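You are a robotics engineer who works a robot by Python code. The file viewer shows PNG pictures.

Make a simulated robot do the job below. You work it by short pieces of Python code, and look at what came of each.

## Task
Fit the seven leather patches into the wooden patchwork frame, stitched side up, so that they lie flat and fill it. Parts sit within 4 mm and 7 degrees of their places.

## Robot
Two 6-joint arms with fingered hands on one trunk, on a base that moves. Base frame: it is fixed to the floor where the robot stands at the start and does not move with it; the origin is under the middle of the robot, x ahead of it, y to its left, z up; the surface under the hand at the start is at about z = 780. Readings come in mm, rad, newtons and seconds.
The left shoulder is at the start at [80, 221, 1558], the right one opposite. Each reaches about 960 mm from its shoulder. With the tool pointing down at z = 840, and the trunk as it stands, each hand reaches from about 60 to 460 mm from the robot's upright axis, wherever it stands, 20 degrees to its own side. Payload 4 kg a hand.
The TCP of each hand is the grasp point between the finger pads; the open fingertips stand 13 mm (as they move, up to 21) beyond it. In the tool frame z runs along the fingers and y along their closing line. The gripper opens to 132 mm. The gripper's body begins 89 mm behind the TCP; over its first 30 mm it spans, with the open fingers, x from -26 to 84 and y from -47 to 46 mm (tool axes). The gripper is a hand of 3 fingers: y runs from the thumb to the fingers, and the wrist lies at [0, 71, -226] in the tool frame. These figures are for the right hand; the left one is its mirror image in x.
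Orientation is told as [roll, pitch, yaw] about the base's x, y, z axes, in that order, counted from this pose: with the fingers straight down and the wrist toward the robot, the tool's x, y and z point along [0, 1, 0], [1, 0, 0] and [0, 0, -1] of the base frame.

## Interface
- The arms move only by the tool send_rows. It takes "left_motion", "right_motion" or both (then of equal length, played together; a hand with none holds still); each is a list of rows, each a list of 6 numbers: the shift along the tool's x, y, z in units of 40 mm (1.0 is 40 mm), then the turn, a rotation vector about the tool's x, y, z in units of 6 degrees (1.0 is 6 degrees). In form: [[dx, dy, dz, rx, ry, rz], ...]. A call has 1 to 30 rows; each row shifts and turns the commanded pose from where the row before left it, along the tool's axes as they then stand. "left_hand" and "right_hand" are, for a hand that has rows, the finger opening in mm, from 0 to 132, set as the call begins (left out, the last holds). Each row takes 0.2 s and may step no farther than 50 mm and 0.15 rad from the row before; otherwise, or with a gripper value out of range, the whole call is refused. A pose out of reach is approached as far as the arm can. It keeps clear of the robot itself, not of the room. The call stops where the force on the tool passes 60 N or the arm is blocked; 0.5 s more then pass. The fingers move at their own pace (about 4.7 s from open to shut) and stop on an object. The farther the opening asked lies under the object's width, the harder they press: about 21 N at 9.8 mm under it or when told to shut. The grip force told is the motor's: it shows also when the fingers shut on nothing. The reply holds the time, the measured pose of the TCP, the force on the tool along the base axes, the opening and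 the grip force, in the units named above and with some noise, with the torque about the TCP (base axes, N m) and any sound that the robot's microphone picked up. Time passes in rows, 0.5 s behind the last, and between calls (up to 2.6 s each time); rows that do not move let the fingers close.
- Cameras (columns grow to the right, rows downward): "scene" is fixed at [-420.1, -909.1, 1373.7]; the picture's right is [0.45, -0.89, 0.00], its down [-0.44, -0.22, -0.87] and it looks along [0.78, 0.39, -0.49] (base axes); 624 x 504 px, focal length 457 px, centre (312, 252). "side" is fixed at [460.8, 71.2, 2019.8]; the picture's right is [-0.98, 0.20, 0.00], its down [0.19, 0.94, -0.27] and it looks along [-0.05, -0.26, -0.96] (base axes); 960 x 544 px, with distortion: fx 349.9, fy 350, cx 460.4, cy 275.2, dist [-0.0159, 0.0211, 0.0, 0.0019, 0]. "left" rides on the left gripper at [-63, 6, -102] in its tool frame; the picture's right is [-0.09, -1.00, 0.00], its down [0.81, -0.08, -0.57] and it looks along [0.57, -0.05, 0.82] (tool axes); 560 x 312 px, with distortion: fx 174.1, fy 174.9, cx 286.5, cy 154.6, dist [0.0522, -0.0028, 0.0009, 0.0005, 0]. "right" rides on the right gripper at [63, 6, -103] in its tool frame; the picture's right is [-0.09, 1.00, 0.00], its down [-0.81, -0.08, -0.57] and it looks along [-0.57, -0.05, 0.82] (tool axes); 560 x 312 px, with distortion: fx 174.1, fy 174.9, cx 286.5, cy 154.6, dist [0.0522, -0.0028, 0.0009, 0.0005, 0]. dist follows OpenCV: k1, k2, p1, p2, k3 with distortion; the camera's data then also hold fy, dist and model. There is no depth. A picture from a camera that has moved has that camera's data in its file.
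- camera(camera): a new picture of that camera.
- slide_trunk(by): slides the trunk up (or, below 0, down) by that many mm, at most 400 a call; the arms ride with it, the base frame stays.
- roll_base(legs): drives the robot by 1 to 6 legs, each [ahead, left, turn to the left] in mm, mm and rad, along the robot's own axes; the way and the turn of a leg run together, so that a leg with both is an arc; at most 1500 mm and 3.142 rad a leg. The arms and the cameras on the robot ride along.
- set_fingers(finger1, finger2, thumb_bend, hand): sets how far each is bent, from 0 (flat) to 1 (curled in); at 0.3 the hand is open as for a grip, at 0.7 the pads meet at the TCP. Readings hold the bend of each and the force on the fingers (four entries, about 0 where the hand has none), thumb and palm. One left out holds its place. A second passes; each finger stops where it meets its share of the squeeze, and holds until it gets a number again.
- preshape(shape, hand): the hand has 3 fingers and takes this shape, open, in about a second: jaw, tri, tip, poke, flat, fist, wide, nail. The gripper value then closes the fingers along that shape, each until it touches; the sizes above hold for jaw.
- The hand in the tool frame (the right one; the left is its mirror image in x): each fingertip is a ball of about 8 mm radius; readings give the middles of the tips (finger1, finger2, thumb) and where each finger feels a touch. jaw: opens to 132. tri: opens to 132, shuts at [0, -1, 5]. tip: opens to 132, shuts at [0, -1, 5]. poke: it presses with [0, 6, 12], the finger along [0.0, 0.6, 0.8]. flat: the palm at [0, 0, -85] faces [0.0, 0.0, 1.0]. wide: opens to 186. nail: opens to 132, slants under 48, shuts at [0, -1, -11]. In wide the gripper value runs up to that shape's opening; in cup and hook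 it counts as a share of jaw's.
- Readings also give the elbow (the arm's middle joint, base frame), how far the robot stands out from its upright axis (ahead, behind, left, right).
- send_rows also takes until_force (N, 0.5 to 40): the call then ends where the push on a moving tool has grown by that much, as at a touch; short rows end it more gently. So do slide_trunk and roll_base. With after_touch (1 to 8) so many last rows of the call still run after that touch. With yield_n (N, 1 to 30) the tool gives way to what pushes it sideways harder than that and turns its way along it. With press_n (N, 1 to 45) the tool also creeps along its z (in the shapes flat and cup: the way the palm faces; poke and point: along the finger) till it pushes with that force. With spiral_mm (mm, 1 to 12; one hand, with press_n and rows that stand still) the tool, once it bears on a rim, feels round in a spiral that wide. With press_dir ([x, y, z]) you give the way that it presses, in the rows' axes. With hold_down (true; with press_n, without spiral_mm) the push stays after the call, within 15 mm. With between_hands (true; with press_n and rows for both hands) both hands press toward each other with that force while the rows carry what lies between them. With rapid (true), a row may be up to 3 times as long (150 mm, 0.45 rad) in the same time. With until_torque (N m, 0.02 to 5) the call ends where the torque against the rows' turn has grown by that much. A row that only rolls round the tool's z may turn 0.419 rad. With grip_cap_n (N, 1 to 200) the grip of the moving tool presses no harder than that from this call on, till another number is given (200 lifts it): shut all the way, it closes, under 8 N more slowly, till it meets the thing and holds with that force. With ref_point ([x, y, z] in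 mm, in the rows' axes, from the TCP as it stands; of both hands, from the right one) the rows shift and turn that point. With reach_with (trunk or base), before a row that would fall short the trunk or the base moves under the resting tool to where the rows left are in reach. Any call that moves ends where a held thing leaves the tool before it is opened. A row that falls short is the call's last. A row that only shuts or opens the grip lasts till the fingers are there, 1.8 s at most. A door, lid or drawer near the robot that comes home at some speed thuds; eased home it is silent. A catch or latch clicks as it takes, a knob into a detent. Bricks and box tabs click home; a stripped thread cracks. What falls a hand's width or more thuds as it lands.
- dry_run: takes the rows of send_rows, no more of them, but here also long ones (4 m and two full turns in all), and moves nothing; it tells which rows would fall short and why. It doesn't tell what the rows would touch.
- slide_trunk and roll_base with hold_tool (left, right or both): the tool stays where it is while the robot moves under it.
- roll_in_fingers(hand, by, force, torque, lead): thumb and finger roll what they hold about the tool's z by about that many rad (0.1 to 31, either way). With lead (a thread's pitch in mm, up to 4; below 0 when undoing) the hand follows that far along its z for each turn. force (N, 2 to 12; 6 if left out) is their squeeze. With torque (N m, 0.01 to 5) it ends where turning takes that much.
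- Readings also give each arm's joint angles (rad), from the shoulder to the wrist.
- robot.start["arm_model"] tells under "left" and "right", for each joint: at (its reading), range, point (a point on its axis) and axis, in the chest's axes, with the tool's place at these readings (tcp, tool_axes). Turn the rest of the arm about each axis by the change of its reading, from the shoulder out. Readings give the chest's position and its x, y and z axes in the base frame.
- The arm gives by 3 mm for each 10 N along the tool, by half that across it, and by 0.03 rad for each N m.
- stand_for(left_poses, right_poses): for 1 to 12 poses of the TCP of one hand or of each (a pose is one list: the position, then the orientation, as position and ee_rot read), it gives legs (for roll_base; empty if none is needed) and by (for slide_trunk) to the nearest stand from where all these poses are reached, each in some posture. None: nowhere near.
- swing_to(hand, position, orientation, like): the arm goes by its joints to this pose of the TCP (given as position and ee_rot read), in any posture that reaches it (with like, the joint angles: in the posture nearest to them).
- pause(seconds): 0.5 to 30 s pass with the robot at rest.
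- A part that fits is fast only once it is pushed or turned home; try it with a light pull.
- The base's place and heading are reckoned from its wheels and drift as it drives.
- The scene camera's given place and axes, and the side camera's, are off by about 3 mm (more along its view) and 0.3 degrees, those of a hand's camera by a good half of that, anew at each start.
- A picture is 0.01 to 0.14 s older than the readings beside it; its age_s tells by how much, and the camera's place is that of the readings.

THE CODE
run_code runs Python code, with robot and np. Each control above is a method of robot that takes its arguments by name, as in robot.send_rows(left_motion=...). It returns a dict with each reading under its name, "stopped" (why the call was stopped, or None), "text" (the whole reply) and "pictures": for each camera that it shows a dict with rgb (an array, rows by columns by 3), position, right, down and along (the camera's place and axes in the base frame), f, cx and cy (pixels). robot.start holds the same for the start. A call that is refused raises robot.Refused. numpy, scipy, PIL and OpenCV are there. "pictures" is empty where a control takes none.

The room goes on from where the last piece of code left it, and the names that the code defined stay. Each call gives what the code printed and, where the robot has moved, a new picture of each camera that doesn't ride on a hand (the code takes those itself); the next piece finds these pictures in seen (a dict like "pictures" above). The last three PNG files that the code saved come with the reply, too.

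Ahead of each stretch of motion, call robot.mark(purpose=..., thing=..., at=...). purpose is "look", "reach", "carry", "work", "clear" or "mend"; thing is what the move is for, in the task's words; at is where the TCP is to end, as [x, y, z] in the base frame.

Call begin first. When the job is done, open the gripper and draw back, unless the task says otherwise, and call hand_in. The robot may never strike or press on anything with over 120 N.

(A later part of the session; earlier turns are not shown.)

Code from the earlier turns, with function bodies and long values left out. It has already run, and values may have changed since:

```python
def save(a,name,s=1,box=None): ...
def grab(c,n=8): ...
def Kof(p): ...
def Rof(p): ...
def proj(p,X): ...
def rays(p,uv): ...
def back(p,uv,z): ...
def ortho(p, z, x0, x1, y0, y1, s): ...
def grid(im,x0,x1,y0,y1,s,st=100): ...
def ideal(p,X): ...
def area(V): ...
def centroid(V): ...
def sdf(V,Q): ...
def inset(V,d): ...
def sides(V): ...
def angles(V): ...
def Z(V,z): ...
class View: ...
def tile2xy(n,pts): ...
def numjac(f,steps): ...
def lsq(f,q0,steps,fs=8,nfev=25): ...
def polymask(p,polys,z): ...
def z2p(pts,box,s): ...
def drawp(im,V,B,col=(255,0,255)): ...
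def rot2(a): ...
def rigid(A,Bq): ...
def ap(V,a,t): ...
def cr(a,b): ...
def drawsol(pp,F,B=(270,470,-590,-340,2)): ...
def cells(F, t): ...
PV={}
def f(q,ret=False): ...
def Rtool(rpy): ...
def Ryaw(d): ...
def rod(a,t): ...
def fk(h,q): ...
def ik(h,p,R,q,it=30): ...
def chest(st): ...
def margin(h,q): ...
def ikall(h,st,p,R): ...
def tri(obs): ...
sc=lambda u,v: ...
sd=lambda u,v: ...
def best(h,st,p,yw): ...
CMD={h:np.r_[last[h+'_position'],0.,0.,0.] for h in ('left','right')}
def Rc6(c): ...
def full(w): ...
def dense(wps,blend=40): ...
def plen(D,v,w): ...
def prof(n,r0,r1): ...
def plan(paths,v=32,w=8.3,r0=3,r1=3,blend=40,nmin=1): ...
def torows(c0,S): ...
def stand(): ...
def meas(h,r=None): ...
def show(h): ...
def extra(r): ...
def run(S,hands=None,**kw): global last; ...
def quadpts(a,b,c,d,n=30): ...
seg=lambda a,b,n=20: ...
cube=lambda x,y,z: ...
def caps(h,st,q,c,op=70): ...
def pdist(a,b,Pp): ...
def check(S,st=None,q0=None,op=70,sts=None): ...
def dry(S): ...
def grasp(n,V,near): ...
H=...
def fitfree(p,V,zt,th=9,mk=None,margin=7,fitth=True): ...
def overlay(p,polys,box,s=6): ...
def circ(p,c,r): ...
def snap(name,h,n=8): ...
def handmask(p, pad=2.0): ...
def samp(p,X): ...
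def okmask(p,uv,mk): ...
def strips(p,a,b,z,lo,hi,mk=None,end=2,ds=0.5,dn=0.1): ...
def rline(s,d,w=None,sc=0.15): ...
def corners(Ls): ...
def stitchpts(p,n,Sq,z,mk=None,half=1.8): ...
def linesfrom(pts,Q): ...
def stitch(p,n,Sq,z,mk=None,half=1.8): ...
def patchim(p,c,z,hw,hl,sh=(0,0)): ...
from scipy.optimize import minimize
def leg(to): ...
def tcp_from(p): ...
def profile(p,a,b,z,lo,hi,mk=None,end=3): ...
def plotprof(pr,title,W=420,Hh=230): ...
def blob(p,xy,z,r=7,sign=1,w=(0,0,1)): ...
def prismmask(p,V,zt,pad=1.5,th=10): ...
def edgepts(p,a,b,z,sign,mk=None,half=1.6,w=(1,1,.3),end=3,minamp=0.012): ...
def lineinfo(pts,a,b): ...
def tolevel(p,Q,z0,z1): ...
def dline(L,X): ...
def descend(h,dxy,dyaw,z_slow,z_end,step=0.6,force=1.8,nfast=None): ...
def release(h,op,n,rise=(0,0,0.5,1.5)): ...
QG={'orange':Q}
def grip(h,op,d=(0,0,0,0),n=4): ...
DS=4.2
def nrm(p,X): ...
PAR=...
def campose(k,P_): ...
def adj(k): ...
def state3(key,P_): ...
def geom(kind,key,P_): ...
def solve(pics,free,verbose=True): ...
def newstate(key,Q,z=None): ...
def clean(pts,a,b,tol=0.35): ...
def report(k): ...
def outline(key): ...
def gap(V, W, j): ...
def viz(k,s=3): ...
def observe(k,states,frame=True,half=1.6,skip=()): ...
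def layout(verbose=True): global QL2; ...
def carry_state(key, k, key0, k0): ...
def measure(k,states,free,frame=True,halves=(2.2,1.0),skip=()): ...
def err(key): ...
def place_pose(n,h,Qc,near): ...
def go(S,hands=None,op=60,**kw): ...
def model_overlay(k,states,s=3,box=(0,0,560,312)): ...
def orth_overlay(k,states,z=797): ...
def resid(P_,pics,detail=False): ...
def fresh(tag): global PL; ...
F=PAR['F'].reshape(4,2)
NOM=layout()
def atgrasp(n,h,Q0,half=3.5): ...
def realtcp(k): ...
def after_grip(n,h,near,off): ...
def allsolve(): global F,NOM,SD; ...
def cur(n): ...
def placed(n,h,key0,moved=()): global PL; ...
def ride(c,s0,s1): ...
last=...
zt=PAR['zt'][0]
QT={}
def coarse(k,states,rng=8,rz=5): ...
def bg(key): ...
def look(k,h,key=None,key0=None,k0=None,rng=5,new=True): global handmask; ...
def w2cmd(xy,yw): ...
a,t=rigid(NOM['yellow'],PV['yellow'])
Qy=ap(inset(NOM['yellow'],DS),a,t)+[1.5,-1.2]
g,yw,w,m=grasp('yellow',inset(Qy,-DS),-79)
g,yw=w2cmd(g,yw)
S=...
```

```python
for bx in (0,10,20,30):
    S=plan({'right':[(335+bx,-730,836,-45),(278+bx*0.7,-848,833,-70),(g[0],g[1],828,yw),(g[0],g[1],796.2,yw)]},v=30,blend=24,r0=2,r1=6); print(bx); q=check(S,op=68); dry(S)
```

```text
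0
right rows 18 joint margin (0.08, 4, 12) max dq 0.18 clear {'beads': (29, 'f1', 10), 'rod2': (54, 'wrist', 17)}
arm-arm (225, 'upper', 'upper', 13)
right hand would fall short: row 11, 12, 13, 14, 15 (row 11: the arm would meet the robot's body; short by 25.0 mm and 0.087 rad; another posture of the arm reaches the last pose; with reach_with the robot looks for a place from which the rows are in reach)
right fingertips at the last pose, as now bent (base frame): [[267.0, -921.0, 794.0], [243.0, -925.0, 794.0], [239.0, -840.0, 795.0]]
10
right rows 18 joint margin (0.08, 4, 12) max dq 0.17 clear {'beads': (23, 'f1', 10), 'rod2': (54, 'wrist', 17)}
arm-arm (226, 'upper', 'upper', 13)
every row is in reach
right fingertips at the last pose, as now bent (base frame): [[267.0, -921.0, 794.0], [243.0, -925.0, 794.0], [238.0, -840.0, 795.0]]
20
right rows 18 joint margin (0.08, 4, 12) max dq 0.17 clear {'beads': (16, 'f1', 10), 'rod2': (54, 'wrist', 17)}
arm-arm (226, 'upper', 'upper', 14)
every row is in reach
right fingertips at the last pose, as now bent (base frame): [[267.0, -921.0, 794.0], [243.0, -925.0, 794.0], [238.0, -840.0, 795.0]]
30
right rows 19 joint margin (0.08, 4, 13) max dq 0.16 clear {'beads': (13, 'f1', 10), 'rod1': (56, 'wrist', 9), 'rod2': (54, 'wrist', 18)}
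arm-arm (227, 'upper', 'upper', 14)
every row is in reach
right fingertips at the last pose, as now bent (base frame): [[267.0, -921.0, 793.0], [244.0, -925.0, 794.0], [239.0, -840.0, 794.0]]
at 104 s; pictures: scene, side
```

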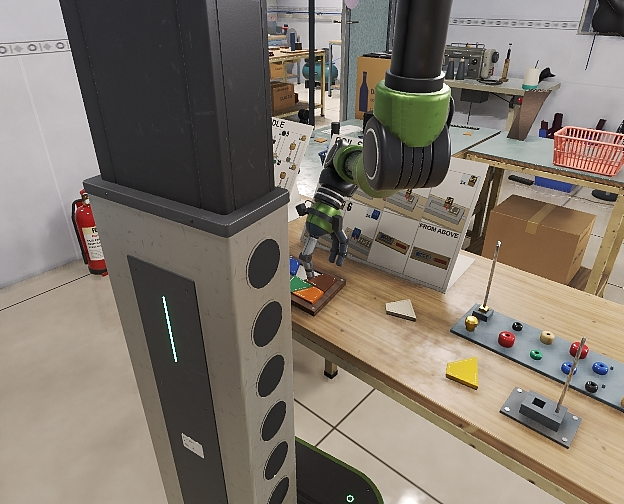

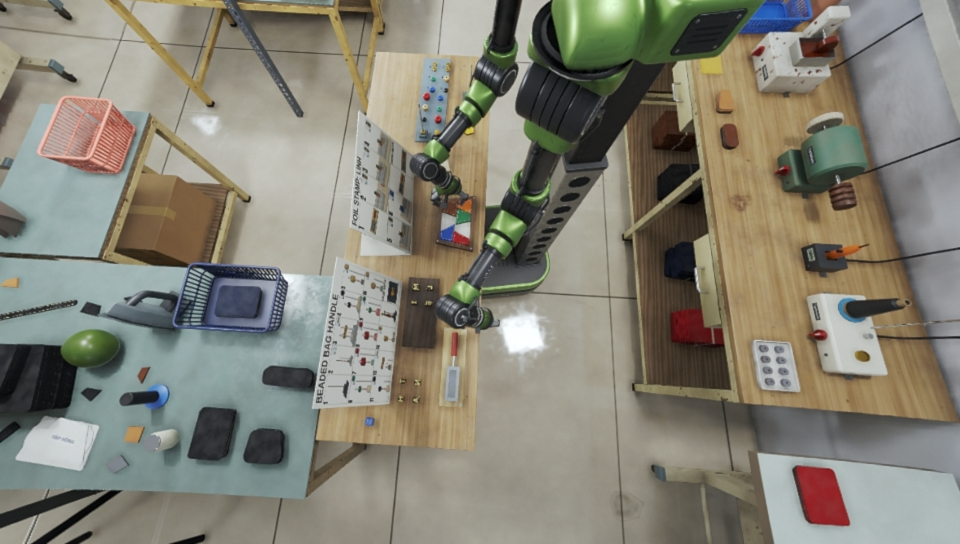

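```python
S=plan({'right':[(352,-730,838,-45),(291,-850,837,-70),(g[0],g[1],828,yw),(g[0],g[1],796.2,yw)]},v=27,blend=24,r0=2,r1=6)
go(S,op=68)
```

```text
right rows 20 joint margin (0.07, 4, 14) max dq 0.15 clear {'beads': (17, 'f1', 11), 'rod2': (54, 'wrist', 19)}
arm-arm (226, 'upper', 'upper', 15)
right t 108.7 stop None cmd [ 248.2 -886.   796.2  -78.9    0.     0. ] meas [ 247.6  -881.    800.3   -78.61    0.19    0.21] F [0.0, -0.1, -0.4] open 67.7 gf 0.0 [0.0, 0.1, 0.0, 0.0, 0.0, 0.0] tips [[11.2, 41.5, 5.0], [-11.9, 41.6, 4.4], [-0.4, -42.2, 4.2]] q [1.054, -0.356, 0.0, 1.529, 0.154, -1.857, 0.223]
at 109 s; pictures: scene, side
```

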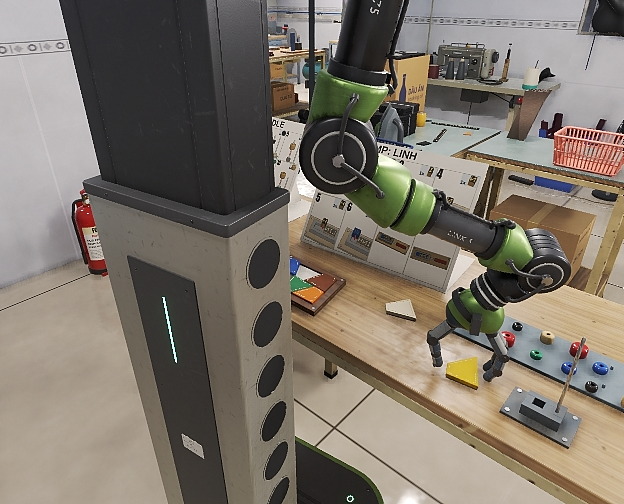

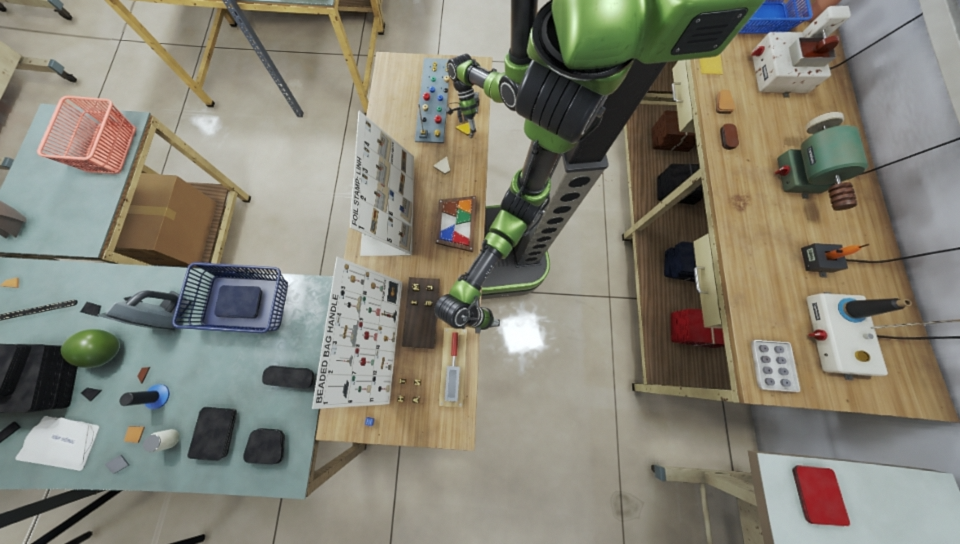

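```python
Q,dg,dy=atgrasp('yellow','right',Qy)
```

```text
coarse [-0.93  1.38  0.  ]
[[246.9, -857.78], [224.49, -860.33], [218.85, -907.33], [281.79, -895.4]] [22.56 47.33 64.07 51.32] [126.33 103.36  72.43  57.89] [0.07, 0.1, 0.08, 0.02] 
nominal [22.91 47.47 64.15 50.95] [126.08 103.45  72.1   58.38] scale 0.9977
tcp [ 242.8 -879.6  800.5] to go [ 0.93 -0.64] -0.44 w 52.4 9
at 109 s; pictures: hands.png
```

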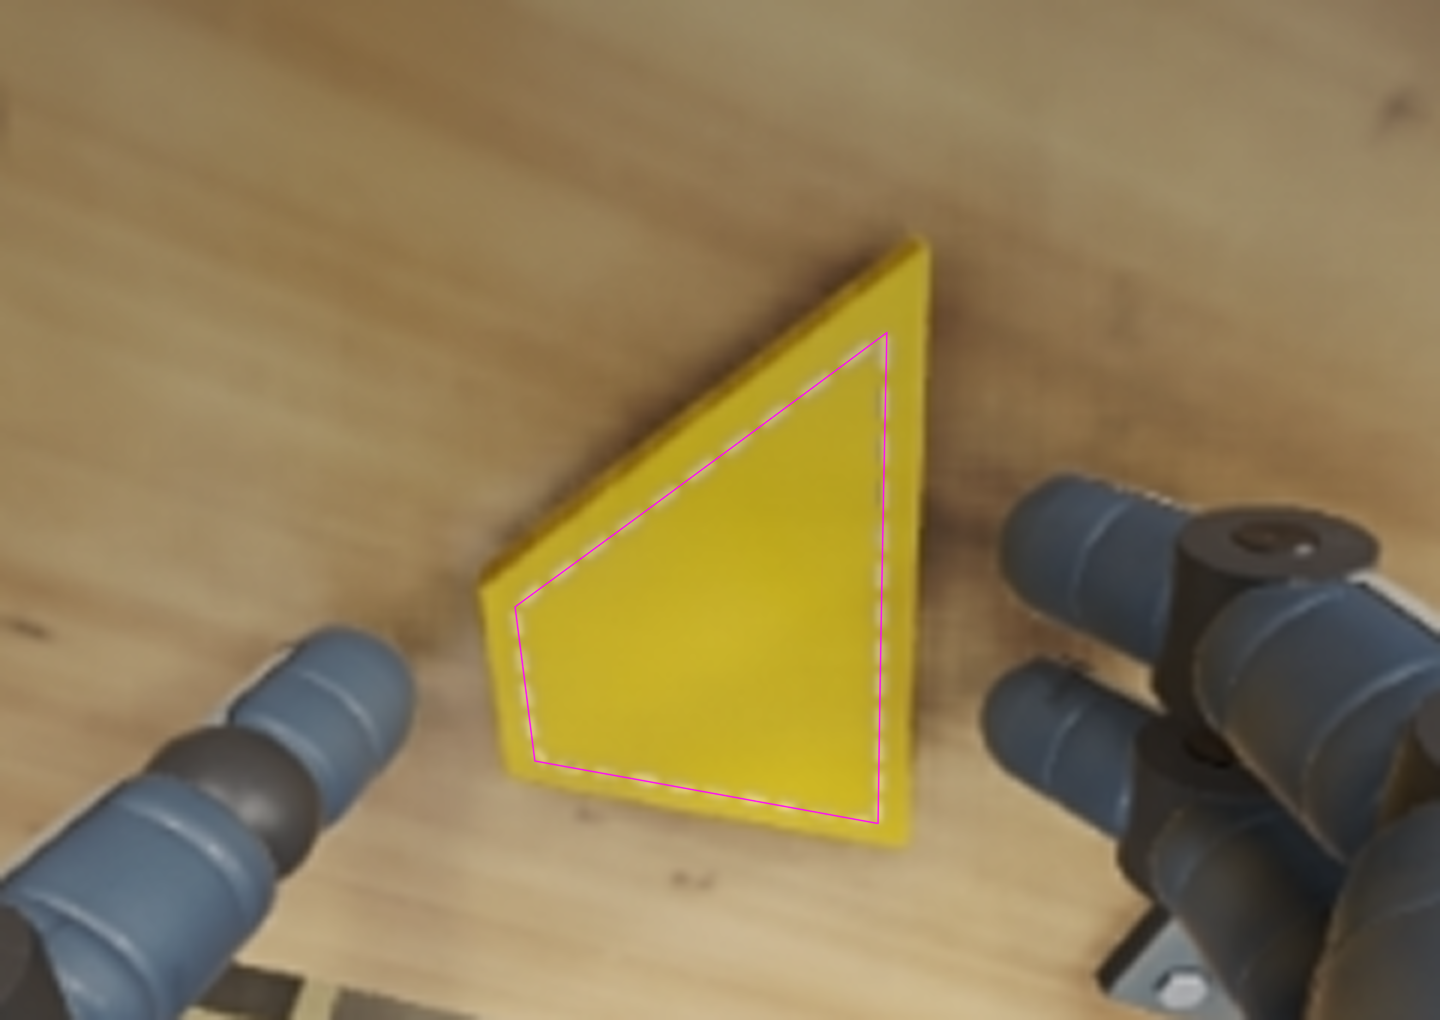

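```python
c=CMD['right'].copy(); d=full([0.7,-0.5,-3.8,-0.4]); run({'right':np.array([c+0.65*d,c+d])})
p=snap('yellow_g2','right'); p['stand']='B'; print(realtcp('yellow_g2')); pa=adj('yellow_g2')
Q2,rm=stitch(pa,'yellow',Q,zt,handmask(pa,.7),half=2.5); s_=np.sqrt(area(Q2)/area(inset(NOM['yellow'],DS))); zreal=realtcp('yellow_g2')[2]-(s_-1)*108; print(s_,zreal,rm)
if zreal<797.6:
    QG['yellow']=Q2; grip('right',41)
    t_,ywt=after_grip('yellow','right',-15,(0,0)); t_,_=w2cmd(t_,ywt); print(t_,ywt); c=CMD['right'].copy()
    S=plan({'right':[(c[0],c[1],828,c[3]),(291,-850,839,-70),(355,-730,842,-45),(t_[0],t_[1],845,ywt),(t_[0],t_[1],819.5,ywt)]},v=28,blend=24,r0=2,r1=4); check(S,op=53); dry(S)
```

```text
right t 109.7 stop None cmd [ 248.9 -886.5  792.4  -79.3    0.     0. ] meas [ 247.5  -882.4   794.8   -79.13    0.18    0.27] F [-0.3, 0.2, -0.4] open 67.7 gf 0.1 [0.0, 0.0, 0.0, 0.0, 0.0, 0.0] tips [[11.2, 41.5, 5.0], [-11.9, 41.6, 4.4], [-0.4, -42.2, 4.2]] q [1.056, -0.349, 0.0, 1.506, 0.157, -1.843, 0.229]
[ 243.82768716 -878.43079951  795.66657719]
0.998289641771477 795.8512958771046 [0.06, 0.07, 0.01, 0.02]
right t 111.0 stop None cmd [ 248.9 -886.5  792.4  -79.3    0.     0. ] meas [ 247.7  -882.4   794.8   -79.13    0.18    0.27] F [-1.0, -1.0, 0.4] open 49.8 gf 7.6 [3.2, 3.8, 0.0, 0.1, 7.0, 0.0] tips [[12.0, 32.5, 4.6], [-12.7, 32.8, 5.7], [0.1, -33.0, 2.9]] q [1.056, -0.349, 0.0, 1.506, 0.157, -1.843, 0.229]
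[[-0.7, -0.9], [-0.8, -1.2], [-0.7, -1.0], [-0.2, -1.3]] [[11.0, 27.2, 4.7], [-12.9, 27.1, 5.7], [-0.3, -26.2, 4.4]]
[ 398.97225661 -489.57486581] -15.100134608506806
right rows 21 joint margin (0.07, 4, 2) max dq 0.16 clear {'rod2': (56, 'wrist', 0), 'beads': (25, 'f1', 5)}
arm-arm (203, 'fore', 'wrist', 18)
every row is in reach
right fingertips at the last pose, as now bent (base frame): [[432.0, -482.0, 816.0], [426.0, -505.0, 816.0], [365.0, -477.0, 818.0]]
at 111 s; pictures: scene, side
```

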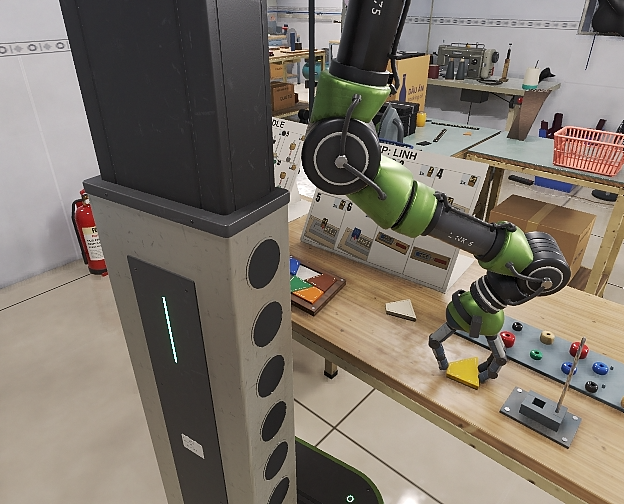

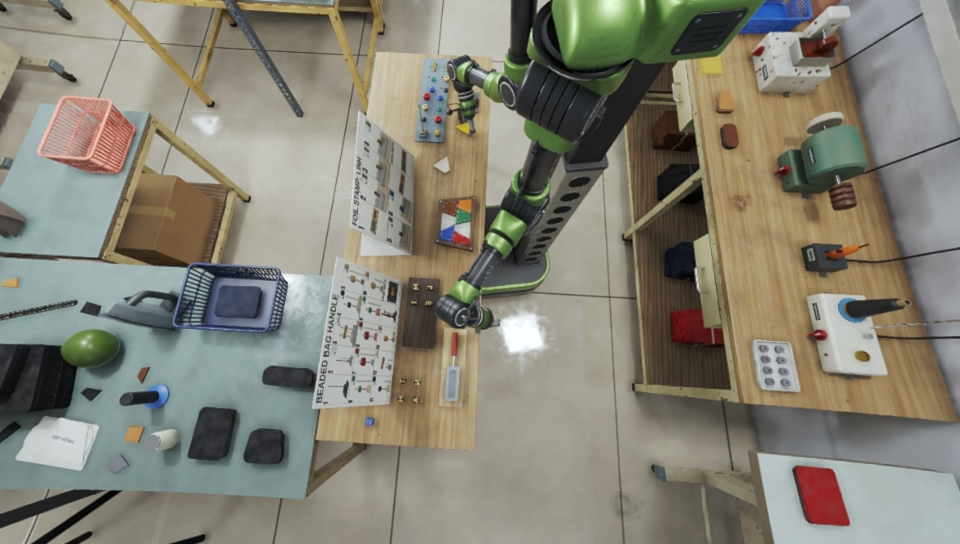

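```python
robot.mark(purpose='carry',thing='yellow leather patch',at=[float(t_[0]),float(t_[1]),812.0])
t_=t_+[-0.2,-0.9]
S=plan({'right':[(c[0],c[1],828,c[3]),(291,-850,839,-70),(355,-730,842,-45),(t_[0],t_[1],845,ywt),(t_[0],t_[1],818.5,ywt)]},v=28,blend=24,r0=2,r1=4)
go(S,op=53)
```

```text
right rows 21 joint margin (0.07, 4, 2) max dq 0.16 clear {'rod2': (56, 'wrist', 0), 'beads': (25, 'f1', 5)}
arm-arm (204, 'fore', 'wrist', 18)
right t 115.7 stop None cmd [ 398.8 -490.5  818.5  -15.1    0.     0. ] meas [ 396.2  -486.5   821.    -15.24   -0.16    0.28] F [0.3, 0.4, 0.1] open 49.8 gf 7.1 [3.2, 3.7, 0.1, 0.0, 6.9, 0.0] tips [[12.0, 32.5, 4.6], [-12.7, 32.8, 5.7], [0.1, -33.0, 2.9]] q [-0.817, 0.103, 0.0, 1.15, 0.574, -1.667, 0.929]
at 116 s; pictures: scene, side
```

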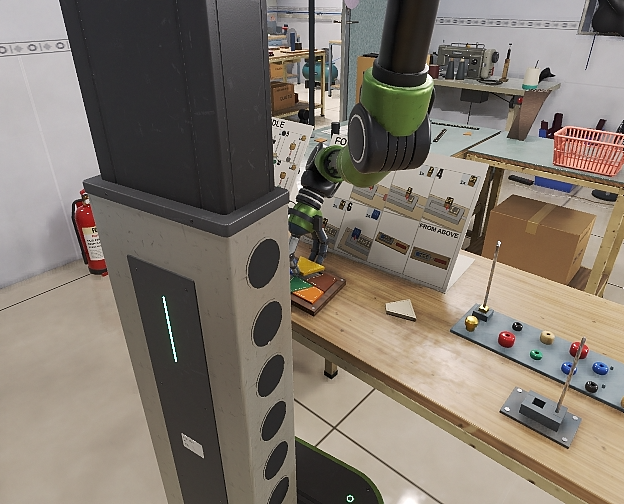

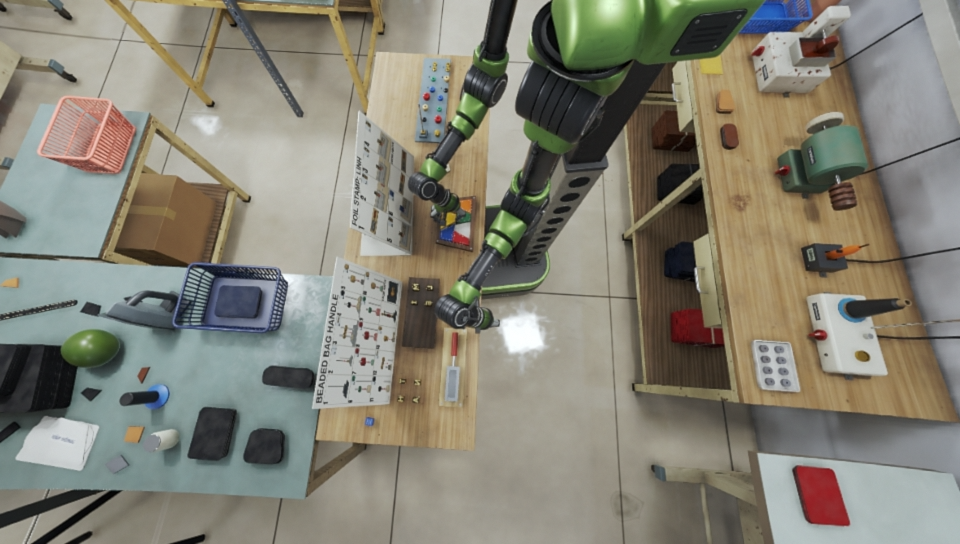

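```python
p=look('yellow_p','right','yellow:h1','yellow:h0','yellow_c',rng=5)
def yg(key):
    V=outline(key); o=dict(far=-gap(V[[2,3]],F,2),green=gap(V[[0,1]],cur('green'),2),brown=gap(V[[1,2]],cur('brown'),3),blue=gap(V[[3,0]],cur('blue'),1))
    print(sides(V).round(2),sides(NOM['yellow']).round(2),{k:v.round(2).tolist() for k,v in o.items()})
yg('yellow:h1'); print(realtcp('yellow_p'))
```

```text
[ 396.79672207 -486.46244606  820.27884363]
coarse [ 0.11 -0.03 -0.07]
yellow_p [ 0.21 -0.02 -0.33  0.08  0.09  0.12] yellow:h10:-0.03/0.13 | yellow:h11:0.03/0.16 | yellow:h12:-0.00/0.09 | yellow:h13:0.02/0.08 | blue:in20:0.12/0.10 | blue:in21:-0.02/0.07 | blue:in22:0.08/0.03 | blue:in23:0.02/0.06 | orange:inx0:0.10/0.13 | orange:inx1:-0.04/0.19 | orange:inx2:-0.06/0.15 | orange:inx3:0.08/0.24 | red:in0:-0.14/0.11 | red:in1:0.10/0.14 | red:in2:0.00/0.10 | green:in1:0.02/0.13 | green:in2:-0.09/0.19 | green:in3:-0.03/0.11 | brown:in0:0.05/0.17 | brown:in1:-0.08/0.18 | brown:in2:0.22/0.03 | in0:-0.02/0.07 | floor0:0.06/0.12 | out0:0.05/0.09 | out1:-0.10/0.10 | screw2:-0.00/0.17
yellow:h1 [ 395.77 -486.07  111.86  816.61   -0.91    0.07] to go [0.72 1.49] 0.13
[28.   56.39 77.4  61.04] [28.36 56.55 77.44 60.61] {'far': [1.86, 1.33], 'green': [1.84, 1.71], 'brown': [0.12, 0.1], 'blue': [1.51, 1.85]}
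[ 395.13344975 -485.00864172  820.10653693]
at 116 s; pictures: o.png
```

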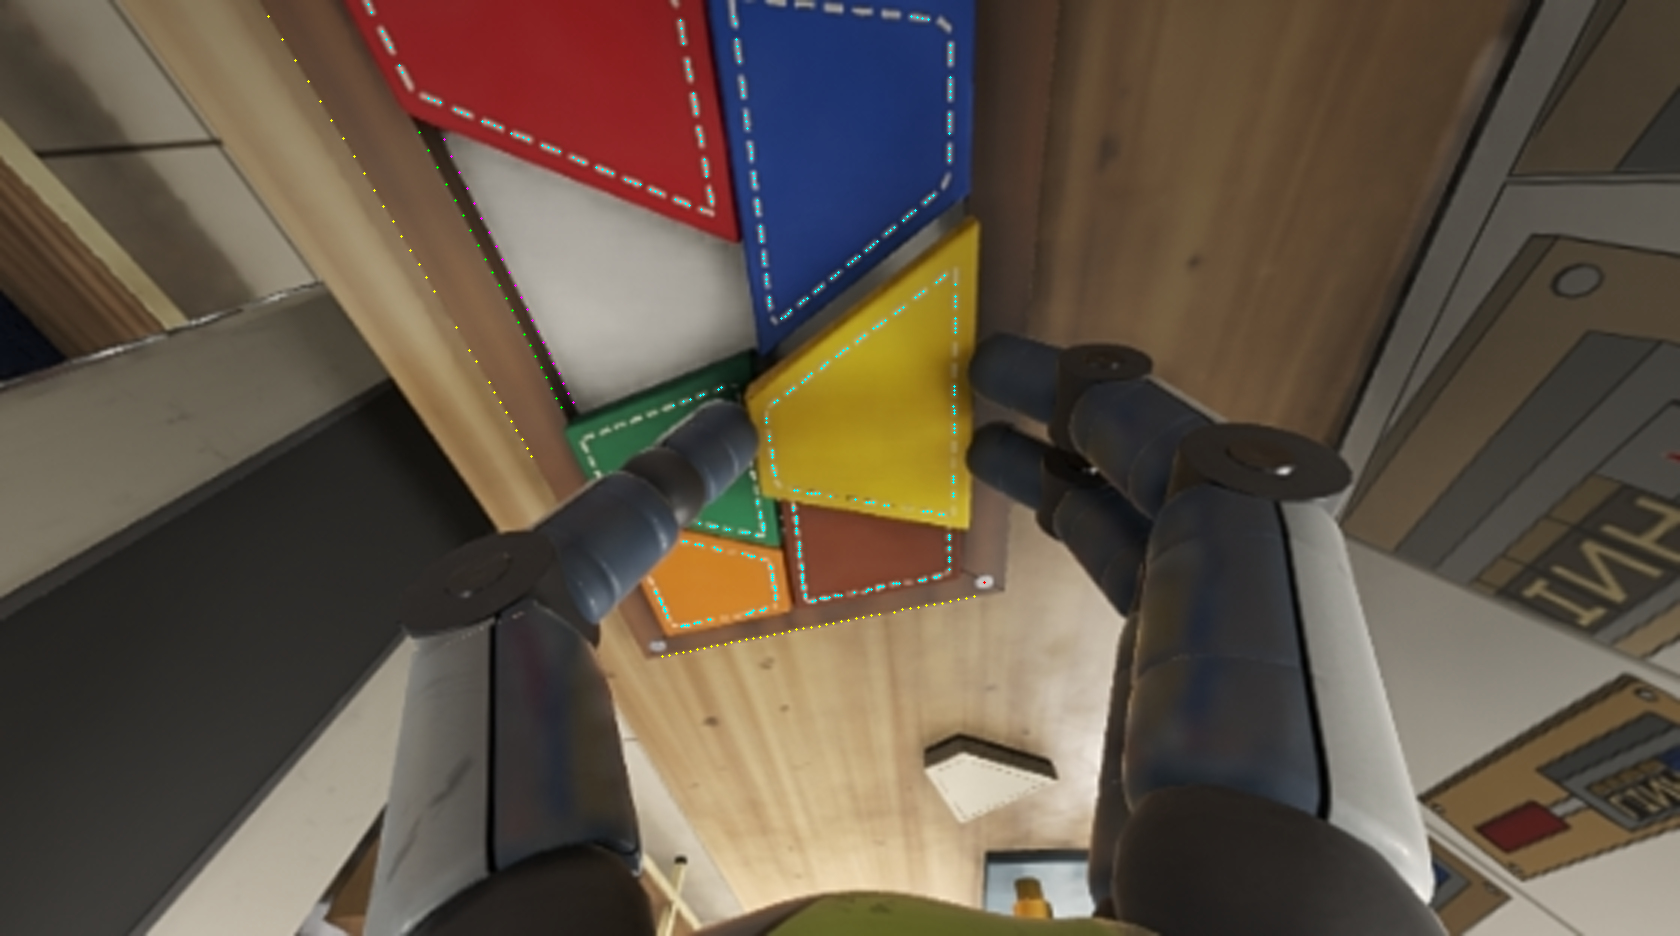

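```python
observe('yellow_g2',['yellow:tab'],False,2.5)
allsolve(); err('yellow:h1'); yg('yellow:h1')
def even(key,nb):
    V=outline(key); c0=realtcp(LASTK)[:2]
    def gs(x):
        W=(V-c0)@rot2(np.radians(x[2])).T+c0+x[:2]
        return np.concatenate([(-gap(W[[i,(i+1)%4]],F,j) if n=='wall' else gap(W[[i,(i+1)%4]],cur(n),j)) for i,n,j in nb])
    r=minimize(lambda x:np.log(np.exp(-gs(x)/0.25).sum()),np.zeros(3)); print('even',r.x.round(2),'gaps now',gs(np.zeros(3)).round(2),'then',gs(r.x).round(2)); return r.x
NBY=[(0,'green',2),(1,'brown',3),(2,'wall',2),(3,'blue',1)]; LASTK='yellow_p'
x=even('yellow:h1',NBY)
```

```text
cost 604.1 6835
[191.36 112.9  150.7  113.12] [799.47] [791.67]
layout [0.57  0.449 0.15  0.521 0.681 0.269 0.421 0.82  0.429 0.6   0.209 0.738 0.616 0.661 0.257] 0.14048918094960575
blue:in2 [ 412.8  -433.83  -12.33] to go [-0.6   0.85] 0.33
orange:inx [ 323.28 -535.25    3.  ] to go [0.41 0.06] -0.07
red:in [ 364.79 -403.38  171.9 ] to go [-0.85  0.89] 0.38
green:in [ 336.87 -489.67  310.29] to go [ 0.7  -0.21] -0.05
brown:in [ 381.17 -536.42  -89.02] to go [-0.13  0.69] 0.15
yellow:h1 [ 395.69 -486.17  111.95  816.44   -0.74   -0.13] to go [0.8 1.6] 0.2
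[28.2  56.4  77.25 61.02] [28.2  56.55 77.28 60.8 ] {'far': [1.87, 1.36], 'green': [1.77, 1.66], 'brown': [-0.19, 0.03], 'blue': [1.62, 1.85]}
even [ 0.67  0.94 -0.04] gaps now [ 1.77  1.66 -0.19  0.03  1.87  1.36  1.62  1.85] then [2.1  1.97 0.97 1.16 1.48 0.92 0.94 1.14]
at 116 s; pictures: none, as the robot has not moved
```

```python
descend('right',x[:2]+[0.05,0.1],0.0,815.2,807.8,step=0.8,nfast=3,force=1.6); print(last.get('right_touch'))
```

```text
right t 118.5 stop stopped in row 11 (right hand): the force on the tool changed by as much as was asked; the commanded pose now lies on the row's line, as far along as the tool got cmd [ 397.  -484.7  812.2  -15.2   -0.2    0.3] meas [ 397.   -484.7   812.2   -15.24   -0.16    0.28] F [0.2, -0.4, -0.1] open 49.8 gf 7.4 [3.5, 3.9, 0.0, 0.0, 7.4, 0.0] tips [[12.0, 32.5, 4.6], [-12.7, 32.8, 5.7], [0.1, -33.0, 2.9]] q [-0.819, 0.119, 0.0, 1.107, 0.572, -1.642, 0.915]
[[10.5, 27.4, 4.7], [-11.7, 26.2, 5.5], [0.2, -26.0, 4.1]]
at 118 s; pictures: scene, side
```

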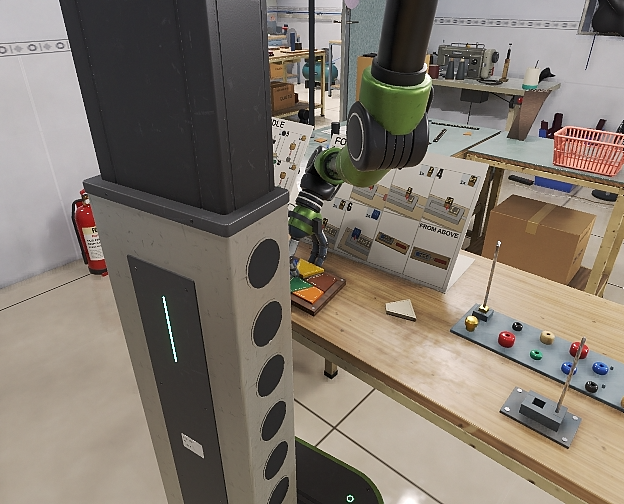

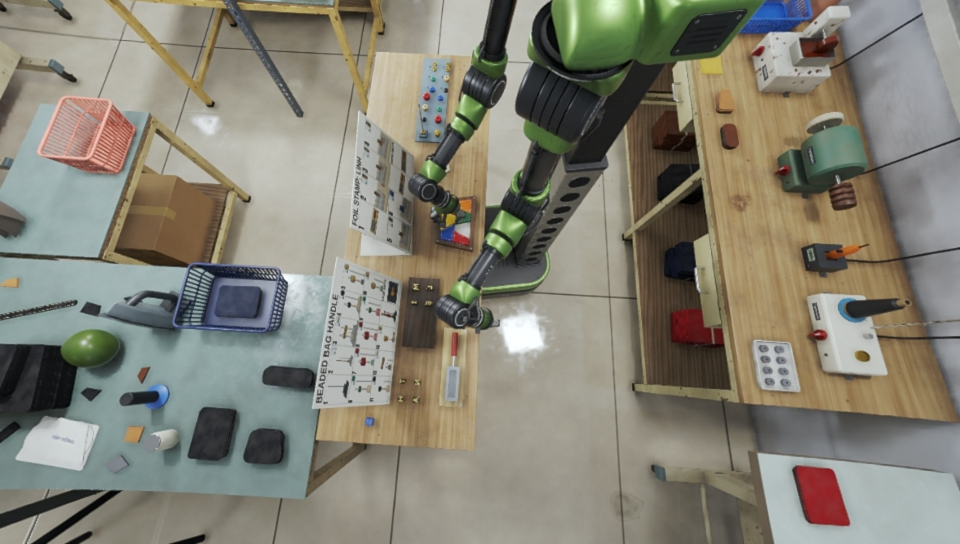

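```python
p=look('yellow_t','right','yellow:h2','yellow:h1','yellow_p',rng=4); yg('yellow:h2'); print(realtcp('yellow_t')); LASTK='yellow_t'; x=even('yellow:h2',NBY)
```

```text
[ 397.39672207 -485.76244606  812.27884363]
coarse [0.78 0.7  0.31]
yellow_t [ 0.67  0.81  0.21  0.02 -0.02  0.03] yellow:h20:-0.01/0.15 | yellow:h21:0.01/0.13 | yellow:h22:-0.00/0.04 | yellow:h23:0.02/0.10 | blue:in20:0.01/0.10 | blue:in21:0.02/0.11 | blue:in22:0.01/0.06 | blue:in23:0.16/0.18 | orange:inx0:-0.00/0.13 | orange:inx1:0.07/0.20 | orange:inx2:0.00/0.16 | orange:inx3:-0.08/0.15 | red:in0:-0.01/0.08 | red:in1:0.12/0.12 | red:in2:0.06/0.08 | green:in1:-0.03/0.15 | green:in2:0.04/0.15 | brown:in0:0.02/0.18 | brown:in1:-0.04/0.19 | brown:in2:-0.17/0.02 | in0:-0.11/0.06 | floor0:0.01/0.08 | out0:-0.03/0.07 | out1:-0.05/0.09 | screw2:-0.10/0.13
yellow:h2 [ 397.07 -484.58  112.53  809.21    0.      0.09] to go [-0.57  0.  ] -0.13
[28.2  56.4  77.25 61.02] [28.2  56.55 77.28 60.8 ] {'far': [0.74, 0.69], 'green': [2.49, 2.54], 'brown': [1.77, 2.32], 'blue': [0.22, 0.81]}
[ 396.31866313 -483.44993992  812.58195565]
even [-0.69 -0.65 -0.37] gaps now [2.49 2.54 1.77 2.32 0.74 0.69 0.22 0.81] then [2.1  1.97 0.97 1.16 1.48 0.92 0.94 1.14]
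at 118 s; pictures: o.png
```

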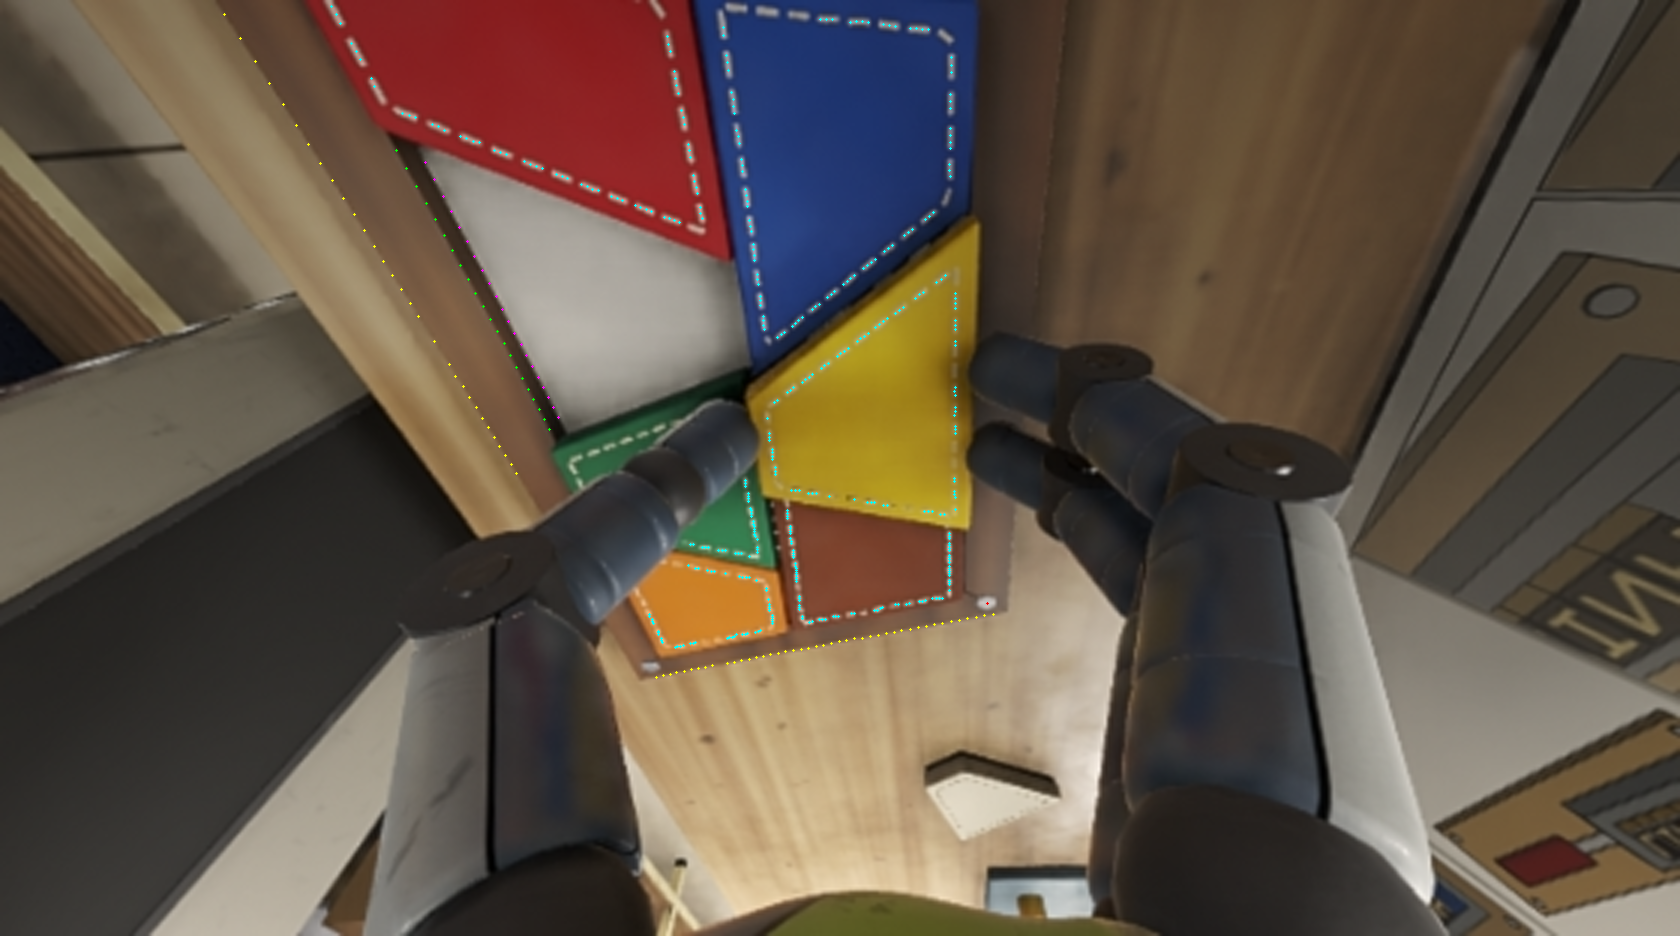

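```python
CMD['right'][2]=811.0
c=CMD['right'].copy(); run({'right':np.array([c+[-0.6,-0.55,0,-0.25,0,0]])})
```

```text
right t 119.2 stop None cmd [ 398.9 -490.   811.   -15.4    0.     0. ] meas [ 398.1  -486.2   812.5   -15.24   -0.16    0.28] F [-0.4, -0.5, -0.3] open 49.8 gf 8.3 [3.5, 3.7, 0.0, 0.1, 7.5, 0.0] tips [[12.0, 32.5, 4.6], [-12.7, 32.8, 5.7], [0.1, -33.0, 2.9]] q [-0.819, 0.113, 0.0, 1.114, 0.572, -1.644, 0.916]
at 119 s; pictures: scene, side
```

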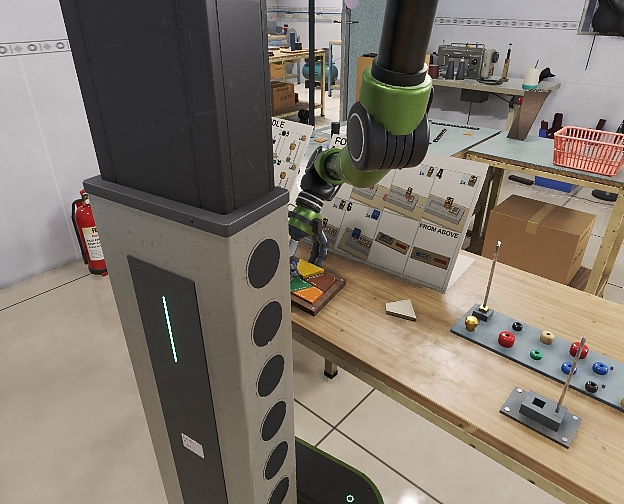

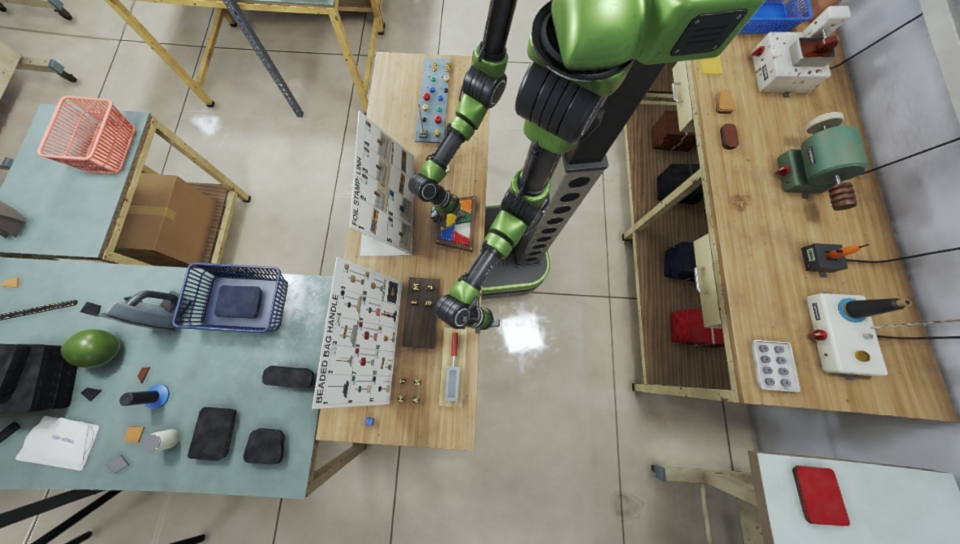

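```python
p=look('yellow_t2','right','yellow:h3','yellow:h2','yellow_t',rng=4); yg('yellow:h3'); LASTK='yellow_t2'; x=even('yellow:h3',NBY)
if np.linalg.norm(x[:2])<0.6: release('right',74,'yellow',(0.4,0.6,1.8,5,12,19,24,26))
```

```text
[ 397.29672207 -486.26244606  812.57884363]
coarse [-0.46  0.37 -0.11]
yellow_t2 [-0.36  0.53 -0.22  0.15  0.1  -0.1 ] yellow:h30:-0.00/0.15 | yellow:h31:0.01/0.13 | yellow:h32:-0.00/0.05 | yellow:h33:0.02/0.12 | blue:in20:0.01/0.11 | blue:in21:-0.01/0.08 | blue:in22:0.05/0.06 | blue:in23:0.11/0.09 | orange:inx0:-0.01/0.26 | orange:inx1:0.04/0.13 | orange:inx2:0.08/0.23 | orange:inx3:-0.05/0.15 | red:in0:-0.03/0.06 | red:in1:0.12/0.12 | red:in2:0.03/0.09 | green:in1:-0.06/0.14 | green:in2:0.03/0.17 | brown:in0:0.04/0.16 | brown:in1:-0.02/0.21 | brown:in2:-0.13/0.02 | in0:-0.07/0.09 | floor0:0.03/0.09 | out0:-0.02/0.07 | out1:-0.07/0.09 | screw2:-0.05/0.01
yellow:h3 [ 395.91 -485.36  112.52  809.09   -0.05    0.1 ] to go [0.59 0.79] -0.13
[28.2  56.4  77.25 61.02] [28.2  56.55 77.28 60.8 ] {'far': [1.67, 1.6], 'green': [1.66, 1.71], 'brown': [0.48, 1.03], 'blue': [0.64, 1.23]}
even [ 0.46  0.13 -0.37] gaps now [1.66 1.71 0.48 1.03 1.67 1.6  0.64 1.23] then [2.1  1.97 0.97 1.16 1.48 0.92 0.94 1.14]
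right t 122.1 stop None cmd [ 398.9 -490.   837.   -15.4    0.     0. ] meas [ 396.8  -485.5   839.5   -15.24   -0.16    0.28] F [-0.2, 0.0, -1.4] open 73.6 gf 0.0 [0.1, 0.1, 0.0, 0.0, 0.0, 0.1] tips [[12.1, 43.9, 5.1], [-11.4, 45.5, 5.1], [0.4, -46.4, 4.1]] q [-0.819, 0.08, 0.0, 1.239, 0.579, -1.721, 0.967]
at 122 s; pictures: scene, side, o.png
```

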